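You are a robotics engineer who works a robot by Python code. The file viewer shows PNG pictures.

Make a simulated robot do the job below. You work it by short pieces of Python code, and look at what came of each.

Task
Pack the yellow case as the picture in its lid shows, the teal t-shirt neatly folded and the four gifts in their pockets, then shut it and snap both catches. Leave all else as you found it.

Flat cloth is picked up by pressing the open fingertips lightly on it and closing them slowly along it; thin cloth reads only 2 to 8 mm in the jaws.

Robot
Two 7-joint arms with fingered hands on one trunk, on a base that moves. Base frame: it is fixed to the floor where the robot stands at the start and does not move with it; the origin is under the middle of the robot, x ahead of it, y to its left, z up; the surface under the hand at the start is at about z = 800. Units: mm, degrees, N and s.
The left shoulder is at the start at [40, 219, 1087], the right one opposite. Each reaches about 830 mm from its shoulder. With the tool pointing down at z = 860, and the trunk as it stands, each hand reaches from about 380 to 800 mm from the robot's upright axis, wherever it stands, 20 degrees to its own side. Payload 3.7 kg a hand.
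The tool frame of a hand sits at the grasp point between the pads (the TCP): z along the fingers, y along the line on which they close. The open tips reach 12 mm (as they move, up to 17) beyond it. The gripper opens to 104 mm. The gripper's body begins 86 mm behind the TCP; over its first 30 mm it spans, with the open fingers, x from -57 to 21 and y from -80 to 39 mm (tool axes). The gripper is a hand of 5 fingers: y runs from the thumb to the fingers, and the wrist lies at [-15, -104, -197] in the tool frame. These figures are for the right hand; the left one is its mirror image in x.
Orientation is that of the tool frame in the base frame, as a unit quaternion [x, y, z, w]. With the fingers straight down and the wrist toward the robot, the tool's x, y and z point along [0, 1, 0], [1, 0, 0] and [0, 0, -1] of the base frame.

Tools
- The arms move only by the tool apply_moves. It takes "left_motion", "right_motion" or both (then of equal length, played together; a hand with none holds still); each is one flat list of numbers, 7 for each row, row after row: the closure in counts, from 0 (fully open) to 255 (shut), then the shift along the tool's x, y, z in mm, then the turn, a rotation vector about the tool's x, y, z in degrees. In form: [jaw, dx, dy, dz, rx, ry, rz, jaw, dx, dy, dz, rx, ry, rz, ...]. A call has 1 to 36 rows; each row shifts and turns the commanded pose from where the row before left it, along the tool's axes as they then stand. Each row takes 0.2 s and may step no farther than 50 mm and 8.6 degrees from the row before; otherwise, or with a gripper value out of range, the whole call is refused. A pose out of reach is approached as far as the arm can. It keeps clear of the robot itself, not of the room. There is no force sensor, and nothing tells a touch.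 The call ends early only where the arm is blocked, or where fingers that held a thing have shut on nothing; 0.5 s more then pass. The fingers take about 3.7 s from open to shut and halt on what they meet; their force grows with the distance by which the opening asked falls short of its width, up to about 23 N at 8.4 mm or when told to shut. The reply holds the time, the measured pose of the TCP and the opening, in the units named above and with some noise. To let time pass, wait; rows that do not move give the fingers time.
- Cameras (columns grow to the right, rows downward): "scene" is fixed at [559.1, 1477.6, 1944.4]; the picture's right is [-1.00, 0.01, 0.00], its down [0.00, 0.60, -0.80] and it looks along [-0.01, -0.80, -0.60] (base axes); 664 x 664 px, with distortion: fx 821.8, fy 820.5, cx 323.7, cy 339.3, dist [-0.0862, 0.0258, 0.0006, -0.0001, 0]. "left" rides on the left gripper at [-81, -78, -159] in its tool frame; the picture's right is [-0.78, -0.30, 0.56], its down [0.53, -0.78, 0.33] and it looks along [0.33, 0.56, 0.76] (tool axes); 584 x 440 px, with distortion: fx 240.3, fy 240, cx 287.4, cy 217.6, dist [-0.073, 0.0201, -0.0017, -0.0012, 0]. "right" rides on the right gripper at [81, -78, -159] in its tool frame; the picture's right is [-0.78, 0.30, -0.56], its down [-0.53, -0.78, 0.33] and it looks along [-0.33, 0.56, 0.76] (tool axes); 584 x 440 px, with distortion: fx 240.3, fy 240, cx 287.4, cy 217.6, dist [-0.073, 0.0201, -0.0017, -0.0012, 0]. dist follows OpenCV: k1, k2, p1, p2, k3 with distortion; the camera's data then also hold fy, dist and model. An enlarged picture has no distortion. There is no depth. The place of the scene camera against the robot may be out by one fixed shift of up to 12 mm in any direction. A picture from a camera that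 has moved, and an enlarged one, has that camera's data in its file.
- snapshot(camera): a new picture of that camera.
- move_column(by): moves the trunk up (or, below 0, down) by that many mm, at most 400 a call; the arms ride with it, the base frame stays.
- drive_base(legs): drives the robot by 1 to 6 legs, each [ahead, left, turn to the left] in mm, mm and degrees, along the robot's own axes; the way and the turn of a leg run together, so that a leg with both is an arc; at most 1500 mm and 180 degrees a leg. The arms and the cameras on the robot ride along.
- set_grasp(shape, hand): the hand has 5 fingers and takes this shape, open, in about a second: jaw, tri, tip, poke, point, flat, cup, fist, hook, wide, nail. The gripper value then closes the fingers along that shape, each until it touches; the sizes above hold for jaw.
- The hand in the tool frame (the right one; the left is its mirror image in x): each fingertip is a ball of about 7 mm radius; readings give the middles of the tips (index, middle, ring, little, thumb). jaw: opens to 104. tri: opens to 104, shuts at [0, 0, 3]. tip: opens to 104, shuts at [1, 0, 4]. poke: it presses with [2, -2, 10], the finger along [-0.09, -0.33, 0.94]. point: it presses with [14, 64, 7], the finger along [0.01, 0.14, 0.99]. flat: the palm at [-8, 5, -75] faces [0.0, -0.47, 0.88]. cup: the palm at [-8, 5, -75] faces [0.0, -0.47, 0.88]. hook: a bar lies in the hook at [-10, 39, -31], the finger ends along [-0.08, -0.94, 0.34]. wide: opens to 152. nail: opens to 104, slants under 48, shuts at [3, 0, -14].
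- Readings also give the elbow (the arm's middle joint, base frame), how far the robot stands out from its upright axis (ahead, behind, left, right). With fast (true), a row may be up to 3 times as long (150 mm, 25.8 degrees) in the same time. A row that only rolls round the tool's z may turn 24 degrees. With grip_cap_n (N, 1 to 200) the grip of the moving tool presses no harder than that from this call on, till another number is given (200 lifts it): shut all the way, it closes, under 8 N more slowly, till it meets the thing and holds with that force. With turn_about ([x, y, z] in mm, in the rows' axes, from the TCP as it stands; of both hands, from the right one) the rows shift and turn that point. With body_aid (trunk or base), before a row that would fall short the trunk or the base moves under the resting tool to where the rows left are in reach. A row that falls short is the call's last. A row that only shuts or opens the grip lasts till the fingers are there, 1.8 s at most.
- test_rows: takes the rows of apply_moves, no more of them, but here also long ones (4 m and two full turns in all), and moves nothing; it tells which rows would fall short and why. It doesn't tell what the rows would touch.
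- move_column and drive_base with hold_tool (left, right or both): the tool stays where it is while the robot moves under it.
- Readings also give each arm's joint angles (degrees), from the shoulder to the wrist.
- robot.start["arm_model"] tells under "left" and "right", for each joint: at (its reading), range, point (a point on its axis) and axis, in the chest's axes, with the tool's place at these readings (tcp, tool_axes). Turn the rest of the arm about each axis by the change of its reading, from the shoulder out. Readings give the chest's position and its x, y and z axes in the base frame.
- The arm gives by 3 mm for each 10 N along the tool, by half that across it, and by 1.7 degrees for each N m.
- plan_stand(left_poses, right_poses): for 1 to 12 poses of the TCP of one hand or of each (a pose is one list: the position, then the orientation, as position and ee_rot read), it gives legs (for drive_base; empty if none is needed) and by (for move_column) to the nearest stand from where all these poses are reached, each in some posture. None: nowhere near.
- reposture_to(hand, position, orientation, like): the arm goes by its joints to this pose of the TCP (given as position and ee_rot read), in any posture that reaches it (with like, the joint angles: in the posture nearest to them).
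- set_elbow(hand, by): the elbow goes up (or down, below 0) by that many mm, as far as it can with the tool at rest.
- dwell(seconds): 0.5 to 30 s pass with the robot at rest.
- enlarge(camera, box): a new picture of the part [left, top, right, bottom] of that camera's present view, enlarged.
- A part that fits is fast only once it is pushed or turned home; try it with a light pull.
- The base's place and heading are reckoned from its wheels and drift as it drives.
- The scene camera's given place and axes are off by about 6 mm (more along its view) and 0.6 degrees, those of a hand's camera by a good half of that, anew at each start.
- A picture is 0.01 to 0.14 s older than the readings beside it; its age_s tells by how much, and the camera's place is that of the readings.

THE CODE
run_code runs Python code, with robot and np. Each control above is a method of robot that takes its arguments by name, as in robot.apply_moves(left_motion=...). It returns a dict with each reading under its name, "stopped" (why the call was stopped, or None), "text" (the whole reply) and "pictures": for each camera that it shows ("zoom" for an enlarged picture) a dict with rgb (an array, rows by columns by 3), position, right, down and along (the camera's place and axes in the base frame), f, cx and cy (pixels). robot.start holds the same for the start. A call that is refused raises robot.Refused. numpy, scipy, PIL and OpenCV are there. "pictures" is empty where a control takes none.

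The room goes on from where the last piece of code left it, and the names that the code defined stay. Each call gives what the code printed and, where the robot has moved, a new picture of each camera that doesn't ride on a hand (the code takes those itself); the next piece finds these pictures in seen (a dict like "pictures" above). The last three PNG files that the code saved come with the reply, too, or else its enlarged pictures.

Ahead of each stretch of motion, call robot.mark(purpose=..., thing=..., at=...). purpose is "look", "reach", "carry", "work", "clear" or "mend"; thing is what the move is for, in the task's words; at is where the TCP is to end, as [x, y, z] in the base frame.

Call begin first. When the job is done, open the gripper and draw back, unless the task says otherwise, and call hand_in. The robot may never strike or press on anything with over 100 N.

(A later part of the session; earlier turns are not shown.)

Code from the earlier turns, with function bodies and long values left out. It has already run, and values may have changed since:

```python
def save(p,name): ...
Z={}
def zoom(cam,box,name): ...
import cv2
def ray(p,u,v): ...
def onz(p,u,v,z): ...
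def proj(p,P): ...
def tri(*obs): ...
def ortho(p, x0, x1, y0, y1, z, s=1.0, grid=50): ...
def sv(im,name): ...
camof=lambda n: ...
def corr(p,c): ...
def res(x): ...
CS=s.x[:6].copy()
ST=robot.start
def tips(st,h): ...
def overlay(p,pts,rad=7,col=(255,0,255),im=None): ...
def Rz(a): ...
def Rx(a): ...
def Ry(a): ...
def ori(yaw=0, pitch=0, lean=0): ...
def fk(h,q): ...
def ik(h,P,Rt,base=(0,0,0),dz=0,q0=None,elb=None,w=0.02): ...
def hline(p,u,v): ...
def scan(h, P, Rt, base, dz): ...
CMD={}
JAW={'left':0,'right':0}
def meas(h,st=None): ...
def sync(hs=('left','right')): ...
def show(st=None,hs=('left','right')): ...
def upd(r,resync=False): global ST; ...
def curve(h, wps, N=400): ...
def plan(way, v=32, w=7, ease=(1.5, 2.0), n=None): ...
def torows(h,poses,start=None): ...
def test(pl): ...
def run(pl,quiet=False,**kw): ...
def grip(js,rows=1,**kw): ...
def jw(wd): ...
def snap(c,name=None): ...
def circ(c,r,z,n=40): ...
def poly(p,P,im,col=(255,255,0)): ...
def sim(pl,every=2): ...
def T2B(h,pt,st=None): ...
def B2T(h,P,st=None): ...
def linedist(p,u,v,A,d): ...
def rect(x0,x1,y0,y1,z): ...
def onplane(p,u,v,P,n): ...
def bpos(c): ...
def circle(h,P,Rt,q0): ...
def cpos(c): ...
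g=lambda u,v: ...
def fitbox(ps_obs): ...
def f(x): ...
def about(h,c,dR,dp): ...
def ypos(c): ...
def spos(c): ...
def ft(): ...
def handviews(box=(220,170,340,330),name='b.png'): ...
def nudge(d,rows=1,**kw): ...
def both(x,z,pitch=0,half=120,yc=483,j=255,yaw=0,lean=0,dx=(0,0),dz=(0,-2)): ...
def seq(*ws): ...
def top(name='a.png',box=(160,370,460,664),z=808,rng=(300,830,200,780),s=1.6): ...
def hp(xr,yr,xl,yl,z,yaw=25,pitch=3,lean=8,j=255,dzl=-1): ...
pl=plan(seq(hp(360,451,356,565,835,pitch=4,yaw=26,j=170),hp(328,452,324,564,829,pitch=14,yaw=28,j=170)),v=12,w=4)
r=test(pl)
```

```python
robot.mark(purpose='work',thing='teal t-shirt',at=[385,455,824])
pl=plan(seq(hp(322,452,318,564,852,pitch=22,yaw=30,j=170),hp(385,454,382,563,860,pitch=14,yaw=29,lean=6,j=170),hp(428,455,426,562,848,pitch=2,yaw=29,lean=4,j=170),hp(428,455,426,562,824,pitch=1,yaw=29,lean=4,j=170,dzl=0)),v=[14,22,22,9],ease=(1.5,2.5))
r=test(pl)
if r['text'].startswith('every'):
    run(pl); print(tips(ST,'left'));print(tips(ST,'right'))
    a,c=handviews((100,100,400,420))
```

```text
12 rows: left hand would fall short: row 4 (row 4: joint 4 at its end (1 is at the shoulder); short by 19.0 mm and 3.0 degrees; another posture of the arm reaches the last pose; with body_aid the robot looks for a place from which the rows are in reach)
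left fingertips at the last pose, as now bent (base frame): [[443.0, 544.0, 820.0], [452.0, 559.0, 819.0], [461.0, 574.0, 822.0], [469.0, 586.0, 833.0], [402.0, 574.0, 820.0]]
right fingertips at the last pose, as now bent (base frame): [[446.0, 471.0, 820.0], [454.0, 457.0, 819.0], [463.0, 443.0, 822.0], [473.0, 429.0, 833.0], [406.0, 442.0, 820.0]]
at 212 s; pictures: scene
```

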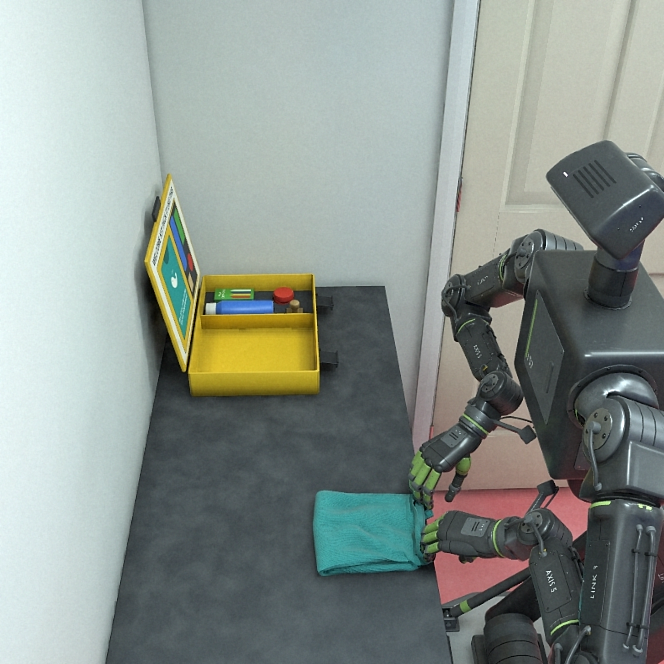

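```python
upd(robot.drive_base(legs=[[-115,22,0]],hold_tool='both'),True); show()
pl=plan(seq(hp(320,452,316,564,855,pitch=14,yaw=29,j=170),hp(385,454,382,563,864,pitch=8,yaw=29,lean=6,j=170),hp(428,455,426,562,848,pitch=2,yaw=29,lean=4,j=170),hp(428,455,426,562,824,pitch=1,yaw=29,lean=4,j=170,dzl=0)),v=[14,22,22,9],ease=(1.5,2.5))
r=test(pl)
if r['text'].startswith('every'):
    run(pl); print(tips(ST,'left'));print(tips(ST,'right'))
    a,c=handviews((100,100,400,420))
    p=top(box=(250,440,460,650),rng=(300,650,380,660),s=2.5,z=812)
```

```text
t 215.0 stopped None base [-8.6, 506.8, 0.2] chest [-4.6, 505.7, 1215.9]
left [325.6 564.1 827.9] off cmd [0. 0. 0.] 0.0 w 35.4 elbow [169.0, 956.1, 1046.0] q [38.8, 50.1, -90.1, 130.1, -7.4, -52.3, 76.9]
right [331.3 452.2 828.5] off cmd [0. 0. 0.] 0.0 w 34.8 elbow [171.1, 59.9, 1039.1] q [36.8, 49.2, -87.0, 129.6, -5.9, -52.9, 74.4]
12 rows: every row is in reach
left fingertips at the last pose, as now bent (base frame): [[444.0, 545.0, 820.0], [453.0, 559.0, 819.0], [461.0, 575.0, 822.0], [470.0, 587.0, 833.0], [403.0, 575.0, 820.0]]
right fingertips at the last pose, as now bent (base frame): [[445.0, 472.0, 821.0], [453.0, 457.0, 820.0], [462.0, 443.0, 822.0], [472.0, 430.0, 833.0], [405.0, 443.0, 820.0]]
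t 217.7 stopped None base [-8.4, 506.8, 0.2] chest [-3.2, 505.3, 1216.6]
right [428.4 455.3 824.7] off cmd [0.4 0.3 0.7] 0.2 w 34.8 elbow [250.0, 105.1, 1069.0] q [55.0, 38.7, -86.9, 111.0, 28.5, -54.9, 57.4]
left [426.8 561.7 825.1] off cmd [ 0.8 -0.3  1.1] 0.2 w 35.1 elbow [250.1, 910.9, 1078.0] q [57.5, 39.3, -89.9, 111.3, 28.9, -53.5, 58.8]
[[444.9 543.9 822. ]
 [452.9 558.7 821. ]
 [462.9 574.2 823.5]
 [471.1 586.1 835.3]
 [404.2 573.4 821.3]]
[[446.3 472.2 822.4]
 [454.6 457.7 820.2]
 [462.8 443.6 822.8]
 [473.3 430.  834.3]
 [406.3 443.9 821.2]]
at 218 s; pictures: scene, b.png, a.png
```

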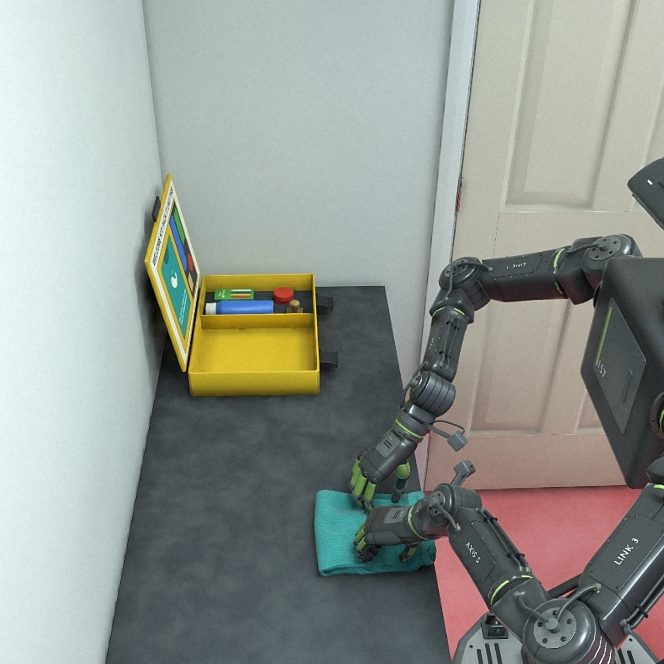

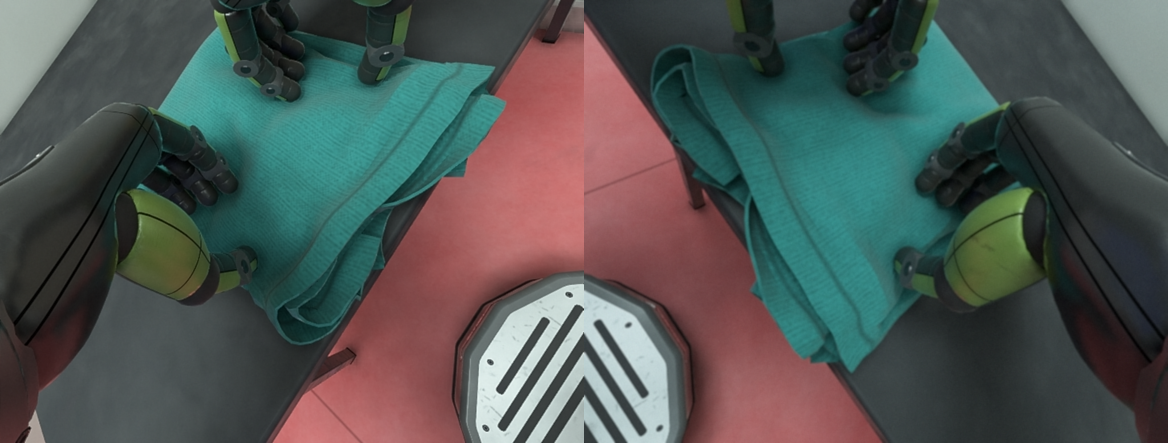

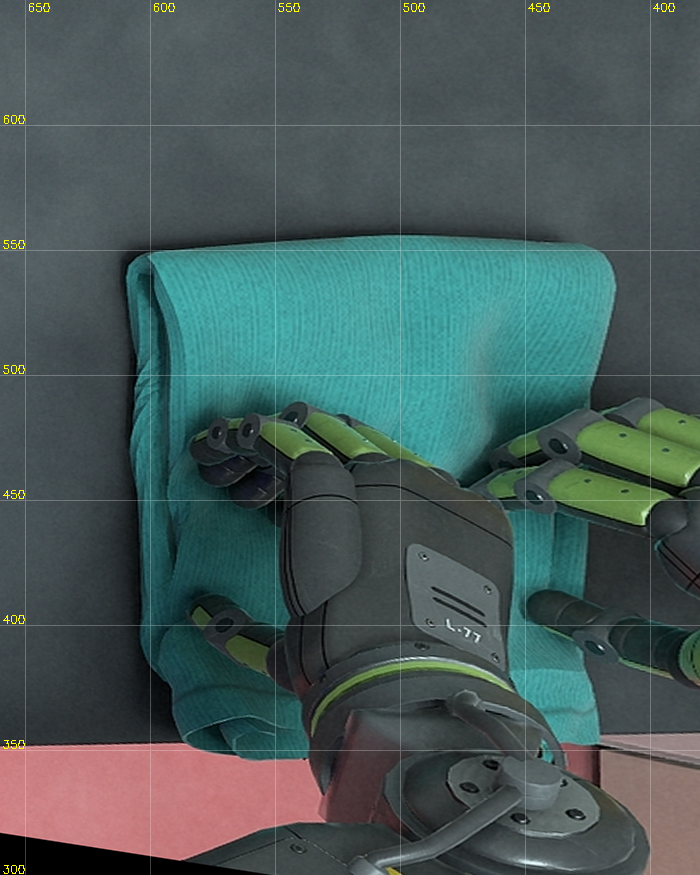

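```python
run(plan(seq(hp(386,455,383,562,824,pitch=1,yaw=29,lean=4,j=170,dzl=0)),v=10))
a,c=handviews((100,100,400,420))
p=top(box=(250,440,480,650),rng=(280,630,380,660),s=2.5,z=812)
```

```text
t 222.7 stopped None base [-8.4, 506.8, 0.2] chest [-3.2, 505.0, 1215.8]
right [386.7 454.5 824.2] off cmd [ 0.7 -0.5  0.2] 0.1 w 35.7 elbow [234.2, 95.1, 1059.1] q [51.1, 40.9, -87.0, 118.9, 22.6, -59.4, 61.5]
left [383.3 561.8 825.1] off cmd [ 0.3 -0.2  1.1] 0.1 w 27.3 elbow [237.0, 920.9, 1071.1] q [54.6, 41.5, -91.1, 119.5, 22.7, -58.0, 64.0]
at 223 s; pictures: scene, b.png, a.png
```

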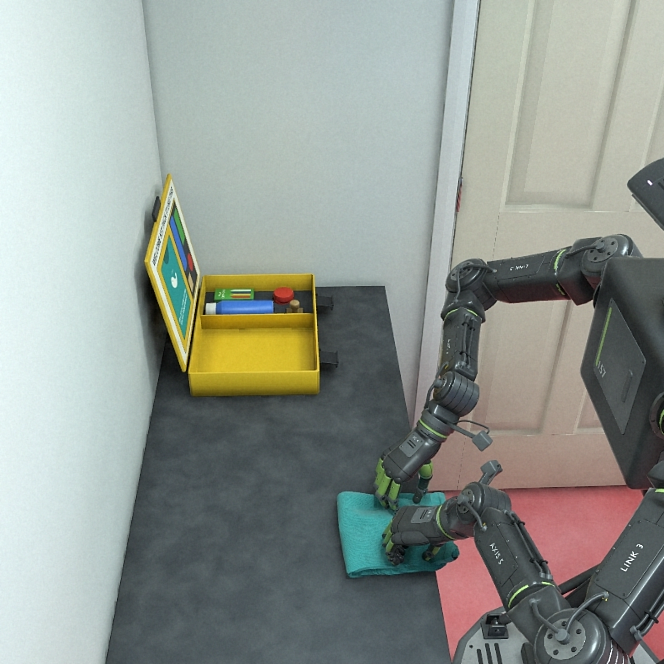

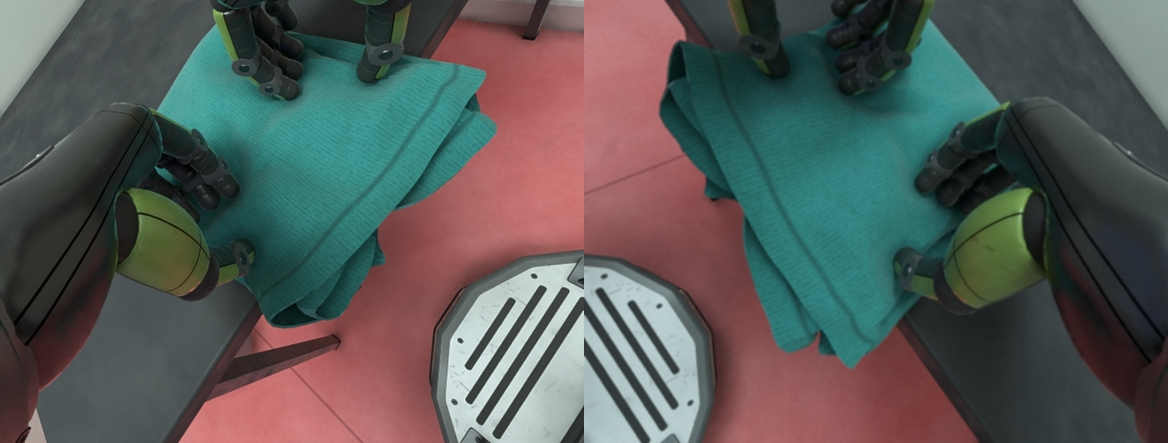

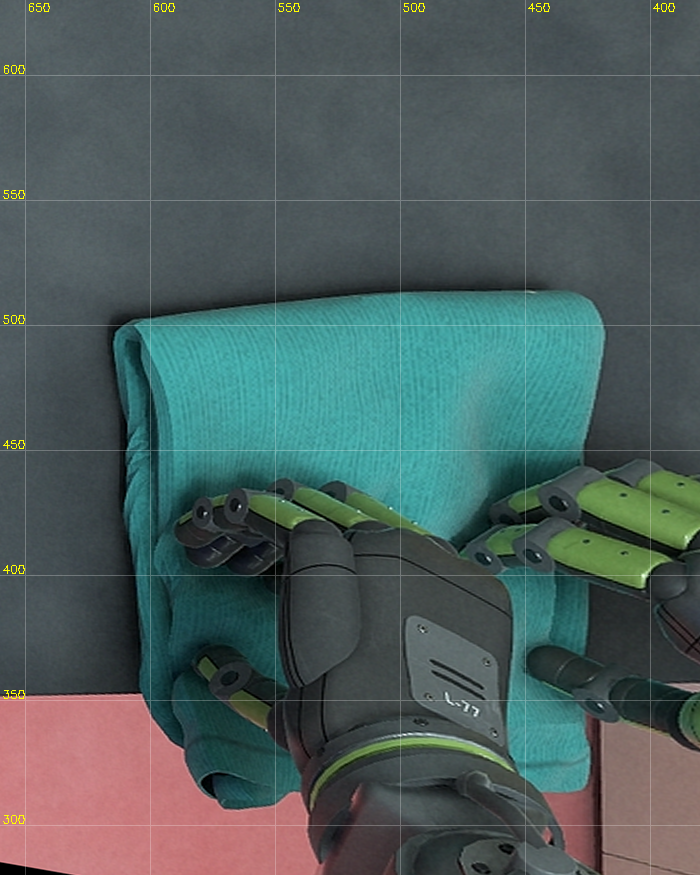

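```python
def og(x,z,pitch,yaw,j,yr=446,yl=564,dxl=0,dzl=0,lean=0):
    return {'right':([x,yr,z],ori(yaw,pitch,-lean),j),'left':([x+dxl,yl,z+dzl],ori(-yaw,pitch,lean),j)}
for pe,ye in [(80,20),(75,22),(70,25),(65,28)]:
    pl=plan(seq(hp(378,453,375,564,860,pitch=8,yaw=29,lean=4,j=160),og(300,860,40,27,100,442,568),og(268,812,pe,ye,50),og(336,800,pe,ye,50)),v=[16,28,24,20])
    print(pe,ye); r=test(pl)
    if r['text'].startswith('every'): break
sim(pl,4)
```

```text
80 20
18 rows: every row is in reach
left fingertips at the last pose, as now bent (base frame): [[341.0, 556.0, 820.0], [345.0, 572.0, 820.0], [347.0, 589.0, 814.0], [342.0, 608.0, 818.0], [335.0, 564.0, 779.0]]
right fingertips at the last pose, as now bent (base frame): [[340.0, 454.0, 819.0], [346.0, 438.0, 819.0], [347.0, 422.0, 815.0], [340.0, 402.0, 818.0], [335.0, 446.0, 780.0]]
r 0 [386. 455. 831.] wr [ 302.  376. 1023.] el [ 231.   93. 1060.] q [ 51.  41. -87. 119.  23. -59.  61.] err 0.0
r 4 [348. 448. 860.] wr [ 209.  348. 1004.] el [ 164.   60. 1036.] q [ 36.  49. -85. 133. -16. -58.  75.] err 0.0
r 8 [289. 443. 855.] wr [ 99. 336. 905.] el [  87.   59. 1001.] q [ 14.  49. -93. 124. -81. -63. 105.] err 0.0
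r 12 [268. 446. 815.] wr [ 71. 356. 760.] el [ 77. 127. 944.] q [   9.   34.  -97.   89. -113.  -89.  129.] err 0.0
r 16 [329. 446. 800.] wr [134. 359. 732.] el [104. 152. 937.] q [  14.   29.  -94.   78. -111.  -89.  137.] err 0.0
r 17 [336. 446. 800.] wr [142. 359. 731.] el [107. 153. 937.] q [  15.   28.  -94.   77. -111.  -89.  138.] err 0.0
l 0 [383. 562. 831.] wr [ 299.  641. 1023.] el [ 234.  923. 1073.] q [ 55.  42. -91. 120.  22. -57.  64.] err 0.0
l 4 [346. 566. 860.] wr [ 207.  666. 1004.] el [ 169.  954. 1045.] q [ 39.  50. -89. 133. -16. -58.  77.] err 0.0
l 8 [289. 567. 855.] wr [ 99. 674. 905.] el [  97.  951. 1004.] q [ 18.  49. -97. 124. -80. -65. 105.] err 0.0
l 12 [268. 564. 815.] wr [ 71. 654. 760.] el [ 84. 881. 946.] q [  12.   33. -100.   89. -111.  -91.  128.] err 0.0
l 16 [329. 564. 800.] wr [134. 651. 732.] el [110. 857. 939.] q [  16.   28.  -97.   77. -109.  -91.  137.] err 0.0
l 17 [336. 564. 800.] wr [141. 651. 731.] el [113. 856. 939.] q [  17.   28.  -97.   77. -108.  -90.  138.] err 0.0
at 226 s; pictures: scene
```

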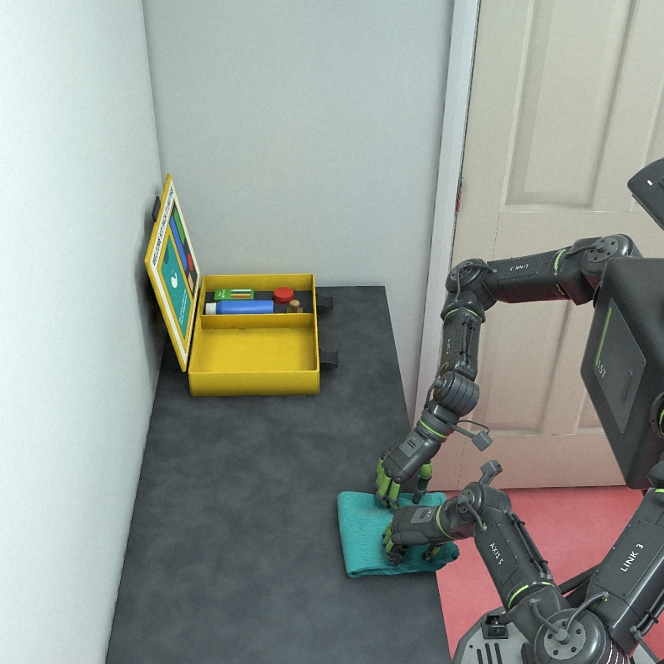

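```python
robot.mark(purpose='reach',thing='teal t-shirt',at=[336,446,803])
pl=plan(seq(hp(380,453,377,564,864,pitch=8,yaw=29,lean=4,j=160),og(298,862,40,27,100,442,568),og(274,806,80,20,50)),v=[16,28,24])
run(pl)
a,c=handviews((140,140,380,380))
p=zoom('scene',[400,470,500,600],'zs36')
print(tips(ST,'left'));print(tips(ST,'right'))
```

```text
t 229.6 stopped None base [-8.4, 506.8, 0.2] chest [-5.5, 505.1, 1215.3]
right [272.9 446.3 806. ] off cmd [-1.1  0.3  0. ] 0.1 w 82.9 elbow [69.0, 142.3, 934.9] q [6.8, 30.6, -92.5, 82.4, -117.2, -91.2, 133.1]
left [272.9 563.6 806.6] off cmd [-1.1 -0.4  0.6] 0.3 w 81.8 elbow [74.1, 867.2, 934.9] q [8.7, 30.2, -95.3, 82.2, -115.7, -92.3, 132.9]
[[282.8 553.8 852.6]
 [287.5 570.  854.2]
 [291.  587.  855.3]
 [281.6 604.9 857.3]
 [267.2 564.9 757.7]]
[[282.2 457.7 852.1]
 [288.2 440.2 853.7]
 [291.  423.1 853.6]
 [282.5 405.  856.9]
 [267.4 444.5 755.9]]
at 230 s; pictures: scene, b.png, zs36.png
```

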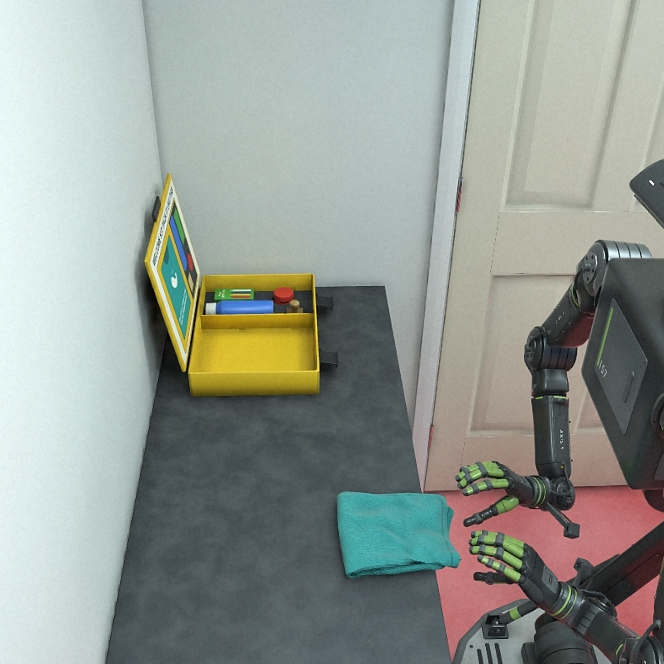

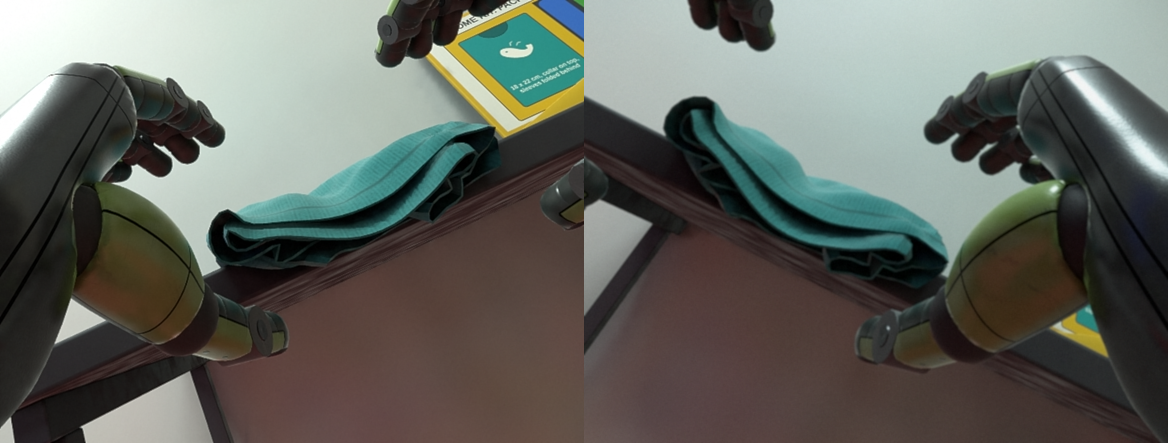

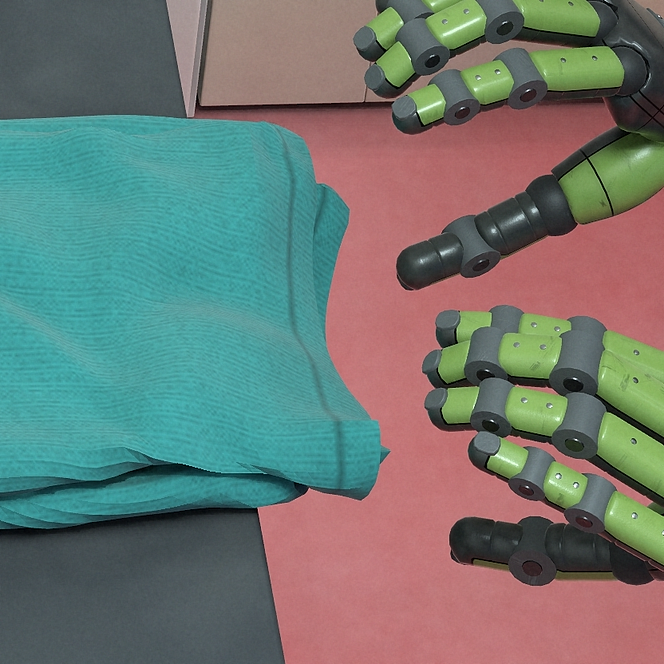

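```python
def front(p,x,y0,y1,z0,z1,s=4):
    ys=np.arange(y1,y0,-1/s); zs=np.arange(z1,z0,-1/s); Zz,Y=np.meshgrid(zs,ys,indexing='ij')
    uv=proj(p,np.stack([np.full(Y.size,x),Y.ravel(),Zz.ravel()],-1)).astype(np.float32)
    im=cv2.remap(np.asarray(p['rgb']).astype(np.uint8),uv[:,0].reshape(Y.shape),uv[:,1].reshape(Y.shape),cv2.INTER_CUBIC)
    im=np.clip(255*(im/255.)**0.6,0,255).astype(np.uint8)
    for z in range(int(np.ceil(z0/20)*20),int(z1),20):
        r=int((z1-z)*s); cv2.line(im,(0,r),(im.shape[1],r),(200,200,200),1); cv2.putText(im,str(z),(2,r-2),0,0.4,(255,255,0),1)
    for y in range(int(np.ceil(y0/20)*20),int(y1),20):
        c_=int((y1-y)*s); cv2.line(im,(c_,0),(c_,im.shape[0]),(200,200,200),1); cv2.putText(im,str(y),(c_+2,11),0,0.4,(255,255,0),1)
    return im
sv(np.vstack([front(a,322,400,630,750,860),front(c,322,400,630,750,860)]),'a.png')
sv(ortho(corr(Z['zs36'],CS),280,400,400,630,805,4,20),'c.png')
```

```text
at 230 s; pictures: a.png, c.png
```

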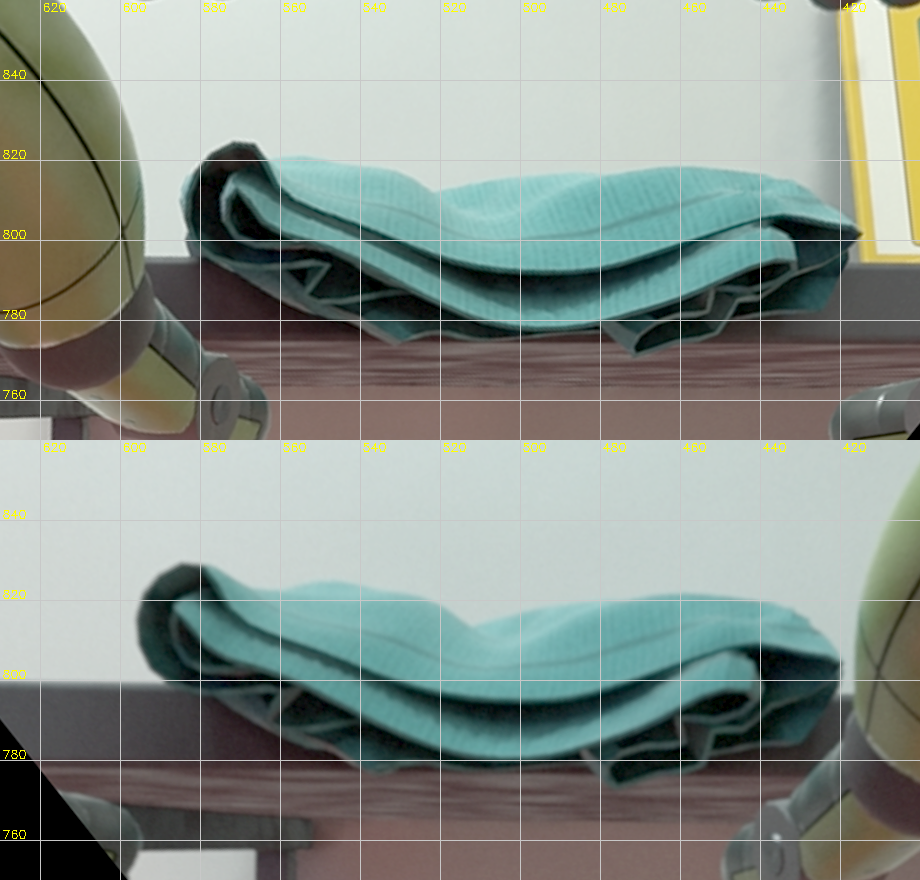

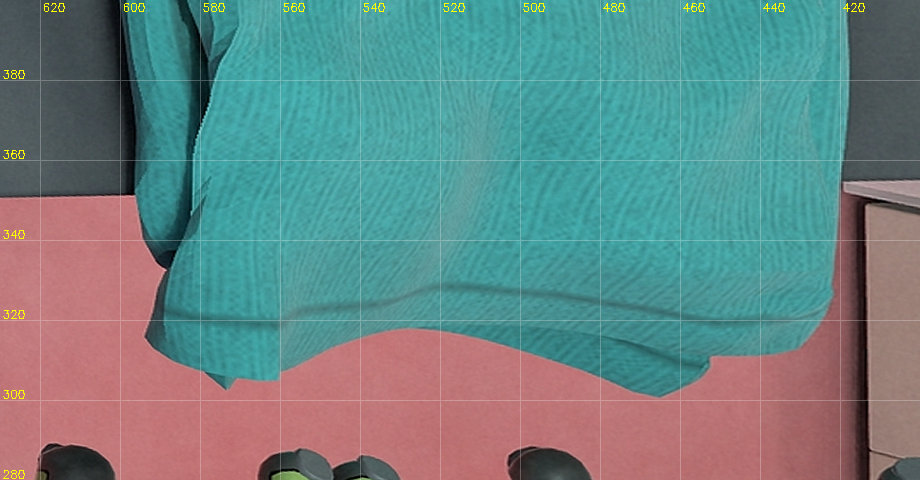

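```python
run(plan(seq(og(340,805,80,20,55,450,557,dxl=-1)),v=16))
a,c=handviews((140,140,380,380),'c.png')
grip({'right':255,'left':255},rows=8); ft()
a,c=handviews((140,140,380,380))
p=zoom('scene',[390,460,490,590],'zs36')
```

```text
t 231.3 stopped None base [-8.4, 506.8, 0.2] chest [-5.1, 504.9, 1216.2]
right [339.1 449.8 804.6] off cmd [-0.9 -0.2 -0.4] 0.1 w 81.5 elbow [99.0, 152.0, 936.0] q [12.6, 28.7, -89.6, 78.5, -113.3, -86.1, 137.8]
left [338.8 556.3 805.3] off cmd [-0.2 -0.7  0.3] 0.3 w 81.5 elbow [108.0, 854.9, 937.0] q [15.3, 27.7, -93.8, 78.0, -110.6, -88.0, 137.0]
t 234.8 stopped None base [-8.4, 506.8, 0.2] chest [-5.4, 504.9, 1216.2]
right [339.3 449.9 805.5] off cmd [-0.7 -0.1  0.5] 0.1 w 15.7 elbow [99.8, 152.0, 936.0] q [12.6, 28.7, -89.6, 78.5, -113.3, -86.1, 137.8]
left [338.2 556.2 805.6] off cmd [-0.8 -0.8  0.6] 0.2 w 12.8 elbow [108.0, 854.9, 937.0] q [15.3, 27.7, -93.8, 78.1, -110.7, -88.0, 136.9]
left [[-6.8, 12.8, 3.1], [10.6, 14.0, 3.1], [27.8, 9.3, 0.1], [42.9, 10.7, -11.7], [-1.5, -4.3, -0.5]]
right [[6.3, 15.6, 4.3], [-10.5, 15.7, 2.6], [-27.2, 11.7, -0.1], [-43.2, 14.4, -12.2], [2.0, -3.1, 0.0]]
at 235 s; pictures: scene, c.png, b.png, zs36.png
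```

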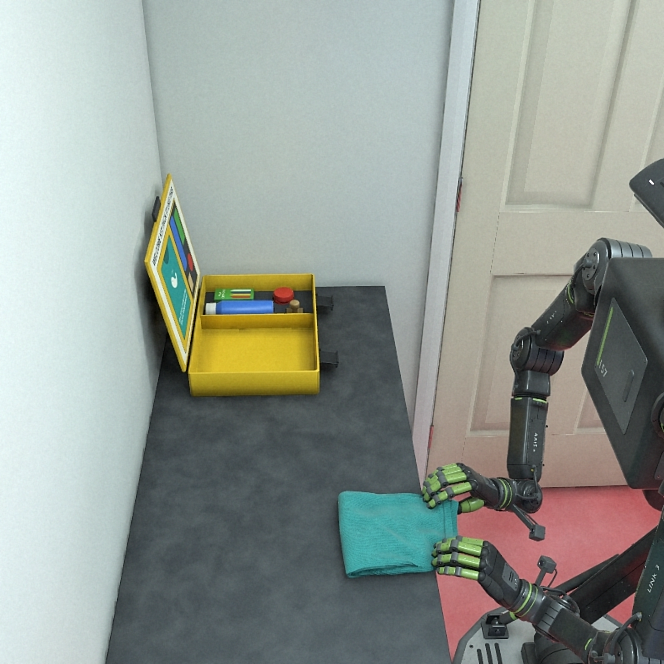

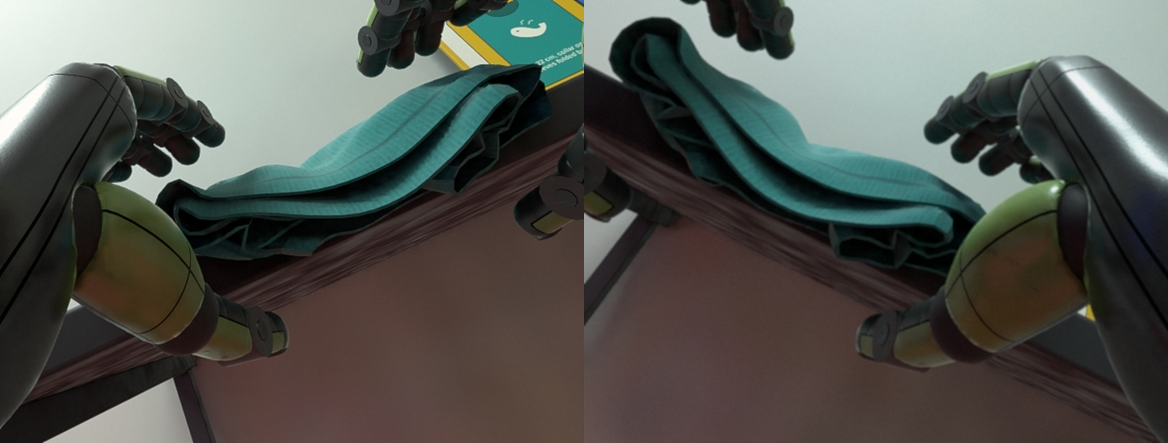

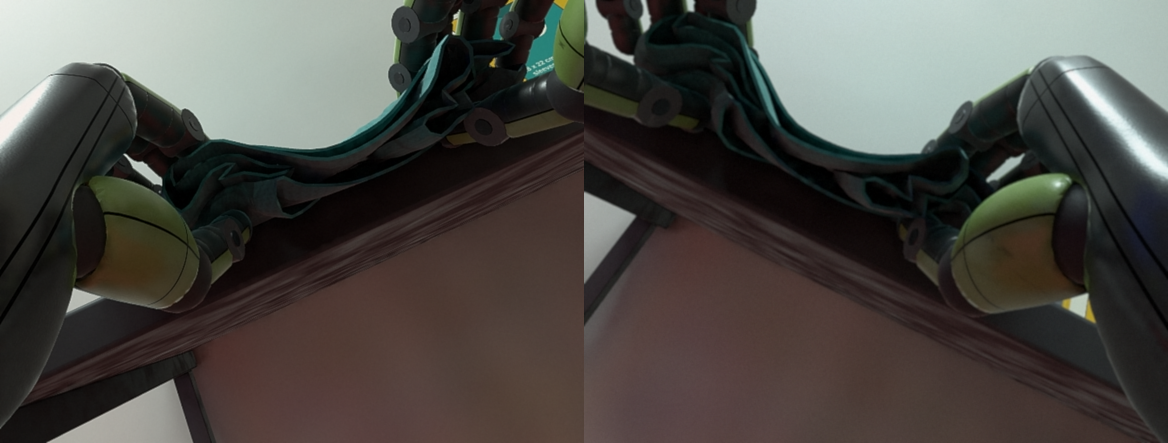

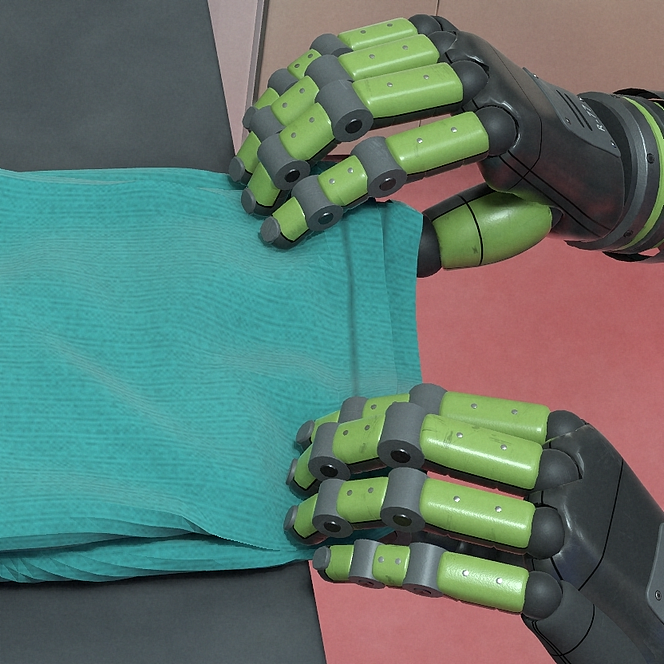

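```python
show()
print(CMD, JAW)
p=snap('scene','s.png')
l=snap('left','l.png'); r=snap('right','r.png')
```

```text
t 234.8 stopped None base [-8.4, 506.8, 0.2] chest [-5.4, 504.9, 1216.2]
left [338.2 556.2 805.6] off cmd [-0.8 -0.8  0.6] 0.2 w 12.8 elbow [108.0, 854.9, 937.0] q [15.3, 27.7, -93.8, 78.1, -110.7, -88.0, 136.9]
right [339.3 449.9 805.5] off cmd [-0.7 -0.1  0.5] 0.1 w 15.7 elbow [99.8, 152.0, 936.0] q [12.6, 28.7, -89.6, 78.5, -113.3, -86.1, 137.8]
{'left': (array([339., 557., 805.]), Rotation.from_matrix(array([[ 0.3,  0.2,  0.9],
                            [ 0.9, -0.1, -0.3],
                            [ 0. ,  1. , -0.2]]))), 'right': (array([340., 450., 805.]), Rotation.from_matrix(array([[-0.3,  0.2,  0.9],
                            [ 0.9,  0.1,  0.3],
                            [ 0. ,  1. , -0.2]])))} {'left': 255, 'right': 255}
at 235 s; pictures: s.png.png, l.png.png, r.png.png
```

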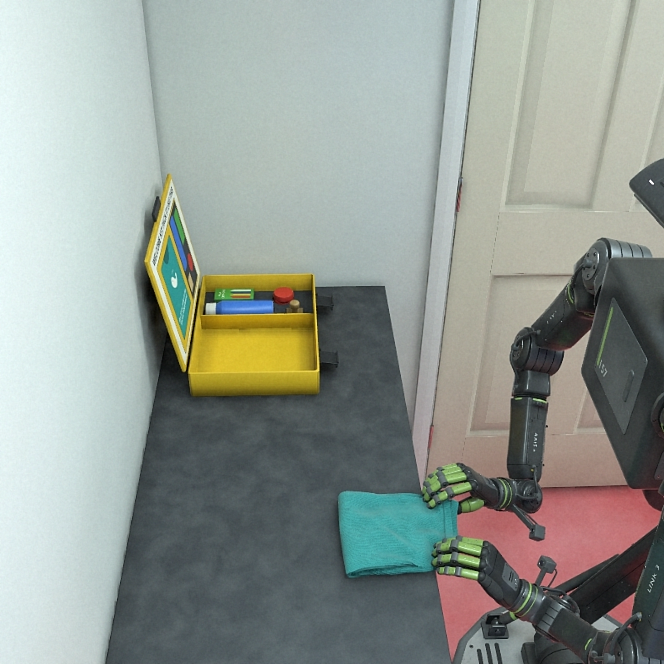

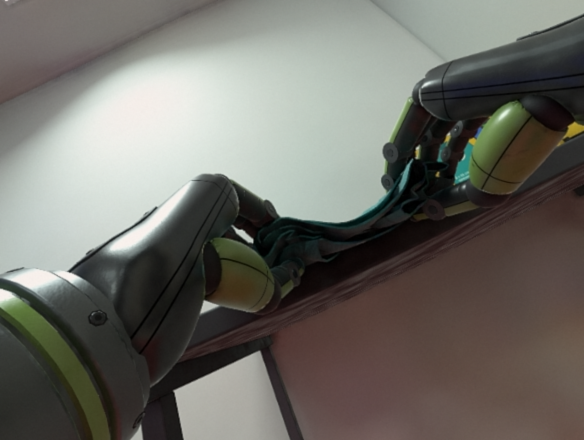

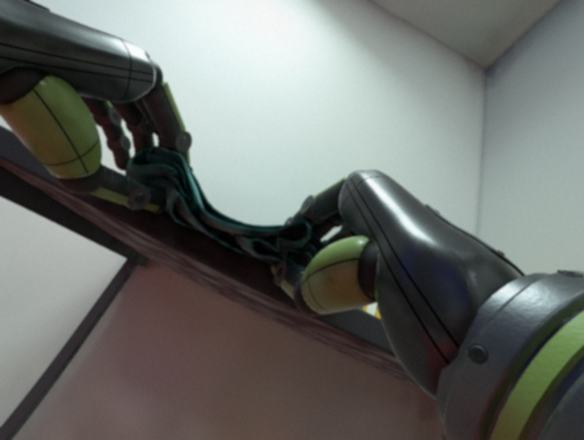

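```python
print({k:v for k,v in ST.items() if k not in('text','pictures')})
def pp(x,z,pitch,yaw,lean,yc=503.5,half=53.5,j=255,dxl=-1,dzl=0):
    return {'right':([x,yc-half,z],ori(yaw,pitch,-lean),j),'left':([x+dxl,yc+half,z+dzl],ori(-yaw,pitch,lean),j)}
def camsep(pl):
    return [round(float(np.linalg.norm((a[0]+a[1].apply([81,-78,-159]))-(b[0]+b[1].apply([-81,-78,-159]))))) for a,b in zip(pl['right'],pl['left'])]
way=seq(pp(340,840,77,20,0),pp(372,915,58,23,4),pp(430,985,38,26,8),pp(480,1040,22,28,10),pp(500,1080,15,28,10))
pl=plan(way,v=22,w=5)
print(camsep(pl)); test(pl); sim(pl,3)
```

```text
{'stopped': None, 'time': 234.8, 'left_position': [338.2, 556.2, 805.6], 'left_ee_rot': [0.626, 0.439, 0.369, 0.528], 'left_width': 12.8, 'left_shape': 'jaw', 'left_fingertips': [[-6.8, 12.8, 3.1], [10.6, 14.0, 3.1], [27.8, 9.3, 0.1], [42.9, 10.7, -11.7], [-1.5, -4.3, -0.5]], 'left_joint angles': [15.3, 27.7, -93.8, 78.1, -110.7, -88.0, 136.9], 'left_elbow': [108.0, 854.9, 937.0], 'right_position': [339.3, 449.9, 805.5], 'right_ee_rot': [0.439, 0.627, 0.527, 0.369], 'right_width': 15.7, 'right_shape': 'jaw', 'right_fingertips': [[6.3, 15.6, 4.3], [-10.5, 15.7, 2.6], [-27.2, 11.7, -0.1], [-43.2, 14.4, -12.2], [2.0, -3.1, 0.0]], 'right_joint angles': [12.6, 28.7, -89.6, 78.5, -113.3, -86.1, 137.8], 'right_elbow': [99.8, 152.0, 936.0], "left joints allow a turn about the tool's z of": [100.0, -50.0], "right joints allow a turn about the tool's z of": [50.0, -100.0], 'trunk travel left (down, up)': [-454.0, 18.0], 'robot x, y, heading': [-8.4, 506.8, 0.2], 'stands out': [370.0, 300.0, 420.0, 420.0], 'chest position': [-5.4, 504.9, 1216.2], 'chest axes': [[1.0, 0.0054, 0.0], [-0.0054, 1.0, 0.0001], [0.0, -0.0001, 1.0]]}
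[71, 72, 80, 92, 103, 113, 122, 130, 136, 142, 147, 148, 147, 145, 142, 135, 129, 127]
18 rows: every row is in reach
left fingertips at the last pose, as now bent (base frame): [[507.0, 546.0, 1080.0], [516.0, 560.0, 1078.0], [521.0, 577.0, 1077.0], [528.0, 592.0, 1087.0], [493.0, 558.0, 1079.0]]
right fingertips at the last pose, as now bent (base frame): [[509.0, 463.0, 1081.0], [517.0, 448.0, 1079.0], [521.0, 432.0, 1077.0], [529.0, 416.0, 1088.0], [495.0, 450.0, 1081.0]]
r 0 [340. 450. 812.] wr [145. 363. 746.] el [ 98. 147. 938.] q [  13.   30.  -89.   81. -112.  -85.  137.] err 0.0
r 3 [347. 450. 870.] wr [148. 352. 839.] el [101.  94. 972.] q [  15.   41.  -88.  106. -101.  -70.  124.] err 0.0
r 6 [375. 450. 920.] wr [184. 336. 940.] el [ 124.   58. 1014.] q [ 24.  50. -84. 125. -74. -55. 109.] err 0.0
r 9 [413. 450. 967.] wr [ 240.  326. 1036.] el [ 173.   42. 1069.] q [ 43.  54. -83. 134. -32. -49.  92.] err 0.0
r 12 [ 456.  450. 1012.] wr [ 310.  325. 1126.] el [ 225.   44. 1141.] q [ 68.  53. -86. 130.  12. -46.  77.] err 0.0
r 15 [ 492.  450. 1061.] wr [ 374.  332. 1210.] el [ 258.   62. 1206.] q [ 87.  49. -88. 119.  50. -47.  60.] err 0.0
r 17 [ 500.  450. 1080.] wr [ 390.  336. 1238.] el [ 266.   71. 1223.] q [ 91.  46. -88. 115.  60. -49.  55.] err 0.0
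l 0 [339. 557. 812.] wr [144. 644. 746.] el [107. 861. 940.] q [  16.   29.  -94.   81. -110.  -87.  136.] err 0.0
l 3 [346. 557. 870.] wr [147. 655. 840.] el [113. 913. 975.] q [ 19.  40. -93. 106. -99. -73. 123.] err 0.0
l 6 [374. 557. 920.] wr [183. 671. 940.] el [ 135.  950. 1019.] q [ 28.  49. -89. 124. -73. -58. 109.] err 0.0
l 9 [412. 557. 967.] wr [ 239.  681. 1036.] el [ 181.  966. 1075.] q [ 46.  53. -87. 133. -33. -50.  94.] err 0.0
l 12 [ 455.  557. 1012.] wr [ 309.  682. 1126.] el [ 229.  964. 1150.] q [ 71.  52. -89. 130.  10. -46.  80.] err 0.0
l 15 [ 491.  557. 1061.] wr [ 373.  675. 1210.] el [ 259.  945. 1220.] q [ 91.  47. -92. 119.  49. -45.  63.] err 0.0
l 17 [ 499.  557. 1080.] wr [ 389.  671. 1238.] el [ 266.  937. 1237.] q [ 95.  46. -92. 115.  60. -47.  57.] err 0.0
at 235 s; pictures: scene
```

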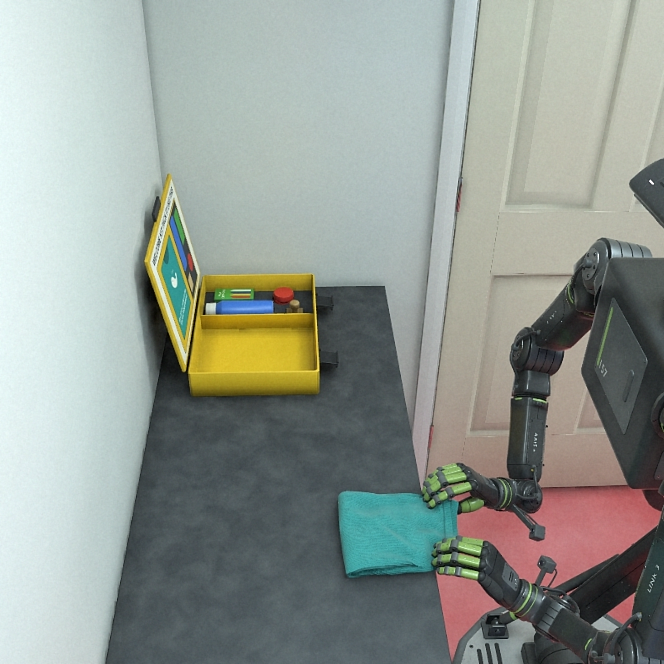

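```python
def simtraj(ways,b,chest,q0):
    out={}
    for h in ways:
        q=np.array(q0[h]); res=[]
        for p,Rm,j in ways[h]:
            q,err,pts=ik(h,np.array(p),Rm,(b[0]-3,b[1]-2,b[2]),chest-1086.6,q0=q,w=0.05)
            res.append((pts[3].round(0),pts[5].round(0),round(err,1),q.round(0)))
        out[h]=res
    return out
q0={'right':[91,46,-88,115,60,-49,55],'left':[95,46,-92,115,60,-47,57]}
ws=seq(pp(565,1080,15,28,10,14.5),pp(565,990,12,28,10,14.5),pp(640,940,8,28,9,14.5),pp(700,880,3,28,8,14.5),pp(742,832,-5,28,8,14.5))
for b in [(110,220,0),(110,260,0),(130,240,-10),(120,280,-10),(130,300,-15),(90,220,-5)]:
  for ch in [1216,1140]:
    o=simtraj(ws,b,ch,q0)
    print(b,ch,'R el y',[int(x[0][1]) for x in o['right']],'err',[x[2] for x in o['right']],'q4',[int(x[3][3]) for x in o['right']],'| L err',[x[2] for x in o['left']],'q4',[int(x[3][3]) for x in o['left']])
print(robot.start['arm_model']['right'])
```

```text
(110, 220, 0) 1216 R el y [-313, -310, -281, -233, -161] err [np.float64(0.2), np.float64(0.0), np.float64(0.1), np.float64(0.1), np.float64(0.1)] q4 [120, 118, 98, 75, 46] | L err [np.float64(0.1), np.float64(0.0), np.float64(0.1), np.float64(0.1), np.float64(17.2)] q4 [106, 103, 82, 53, 11]
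(110, 220, 0) 1140 R el y [-310, -311, -285, -245, -184] err [np.float64(0.1), np.float64(0.0), np.float64(0.0), np.float64(0.1), np.float64(0.1)] q4 [117, 119, 101, 81, 56] | L err [np.float64(0.1), np.float64(0.0), np.float64(0.1), np.float64(0.1), np.float64(4.5)] q4 [104, 104, 85, 60, 13]
(110, 260, 0) 1216 R el y [-276, -274, -248, -202, -126] err [np.float64(0.2), np.float64(0.0), np.float64(0.0), np.float64(0.1), np.float64(0.1)] q4 [115, 113, 94, 71, 41] | L err [np.float64(0.1), np.float64(0.0), np.float64(0.1), np.float64(0.2), np.float64(33.0)] q4 [100, 97, 74, 41, 17]
(110, 260, 0) 1140 R el y [-274, -275, -253, -214, -152] err [np.float64(0.1), np.float64(0.0), np.float64(0.0), np.float64(0.0), np.float64(0.1)] q4 [112, 114, 97, 77, 51] | L err [np.float64(0.1), np.float64(0.0), np.float64(0.1), np.float64(0.1), np.float64(20.0)] q4 [97, 98, 77, 50, 19]
(130, 240, -10) 1216 R el y [-294, -291, -259, -206, -115] err [np.float64(0.2), np.float64(0.0), np.float64(0.0), np.float64(0.1), np.float64(0.2)] q4 [114, 112, 91, 67, 32] | L err [np.float64(0.1), np.float64(0.0), np.float64(0.0), np.float64(0.1), np.float64(0.2)] q4 [115, 112, 93, 70, 36]
(130, 240, -10) 1140 R el y [-291, -292, -263, -218, -148] err [np.float64(0.1), np.float64(0.0), np.float64(0.0), np.float64(0.1), np.float64(0.1)] q4 [111, 113, 94, 73, 45] | L err [np.float64(0.1), np.float64(0.0), np.float64(0.0), np.float64(0.1), np.float64(0.1)] q4 [112, 113, 96, 76, 48]
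(120, 280, -10) 1216 R el y [-256, -253, -220, -164, -37] err [np.float64(0.2), np.float64(0.0), np.float64(0.0), np.float64(0.1), np.float64(3.9)] q4 [107, 105, 84, 59, 9] | L err [np.float64(0.1), np.float64(0.0), np.float64(0.0), np.float64(0.1), np.float64(7.6)] q4 [106, 103, 83, 58, 9]
(120, 280, -10) 1140 R el y [-253, -254, -225, -178, -92] err [np.float64(0.2), np.float64(0.0), np.float64(0.0), np.float64(0.1), np.float64(0.2)] q4 [104, 106, 87, 65, 31] | L err [np.float64(0.1), np.float64(0.0), np.float64(0.0), np.float64(0.1), np.float64(0.3)] q4 [103, 104, 86, 64, 26]
(130, 300, -15) 1216 R el y [-234, -230, -195, -134, -20] err [np.float64(0.2), np.float64(0.0), np.float64(0.0), np.float64(0.1), np.float64(13.4)] q4 [102, 100, 79, 51, 8] | L err [np.float64(0.1), np.float64(0.0), np.float64(0.0), np.float64(0.1), np.float64(0.5)] q4 [108, 105, 87, 63, 21]
(130, 300, -15) 1140 R el y [-231, -232, -201, -150, -31] err [np.float64(0.2), np.float64(0.0), np.float64(0.0), np.float64(0.1), np.float64(2.1)] q4 [100, 101, 82, 58, 11] | L err [np.float64(0.1), np.float64(0.0), np.float64(0.0), np.float64(0.1), np.float64(0.2)] q4 [105, 106, 90, 69, 39]
(90, 220, -5) 1216 R el y [-306, -302, -264, -204, -74] err [np.float64(0.2), np.float64(0.0), np.float64(0.1), np.float64(0.1), np.float64(1.5)] q4 [112, 109, 88, 62, 12] | L err [np.float64(0.1), np.float64(0.0), np.float64(0.1), np.float64(0.1), np.float64(16.3)] q4 [107, 104, 82, 53, 8]
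(90, 220, -5) 1140 R el y [-302, -304, -269, -218, -131] err [np.float64(0.1), np.float64(0.0), np.float64(0.0), np.float64(0.1), np.float64(0.2)] q4 [109, 110, 91, 68, 34] | L err [np.float64(0.1), np.float64(0.0), np.float64(0.1), np.float64(0.1), np.float64(3.5)] q4 [104, 105, 85, 60, 10]
{'at': [54.5, 0.52, -11.69, 98.35, 4.44, -114.92, 12.99], 'range': [[-66.0, 170.0], [-23.0, 147.0], [-147.0, 147.0], [2.0, 144.0], [-164.0, 164.0], [-115.0, 115.0], [-172.0, 172.0]], 'point': [[38.2, -152.4, 0.4], [38.2, -220.9, 0.3], [115.7, -221.7, -54.8], [308.1, -219.5, -167.5], [367.5, -200.3, -94.8], [456.0, -160.4, 79.0], [489.5, -160.2, 35.4]], 'axis': [[0.0, -1.0, -0.0017], [-0.5793, 0.0014, -0.8151], [0.8151, -0.0081, -0.5792], [0.1101, -0.9795, 0.1687], [0.4444, 0.2003, 0.8732], [0.1786, -0.9749, 0.1328], [0.6088, 0.0035, -0.7933]], 'slides': [False, False, False, False, False, False, False], 'tcp': [562.2, -144.6, -117.2], 'tool_axes': [[-0.0003, 1.0, 0.0041], [1.0, 0.0003, 0.0088], [0.0088, 0.0041, -1.0]]}
at 235 s; pictures: none, as the robot has not moved
```

```python
p=corr(zoom('scene',[340,330,560,550],'wz'),CS)
print(p['rgb'].shape)
im=ortho(p,-300,700,-600,100,0,1.0,50); sv(im,'a.png')
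```

```text
(664, 664, 3)
at 235 s; pictures: wz.png, a.png
```

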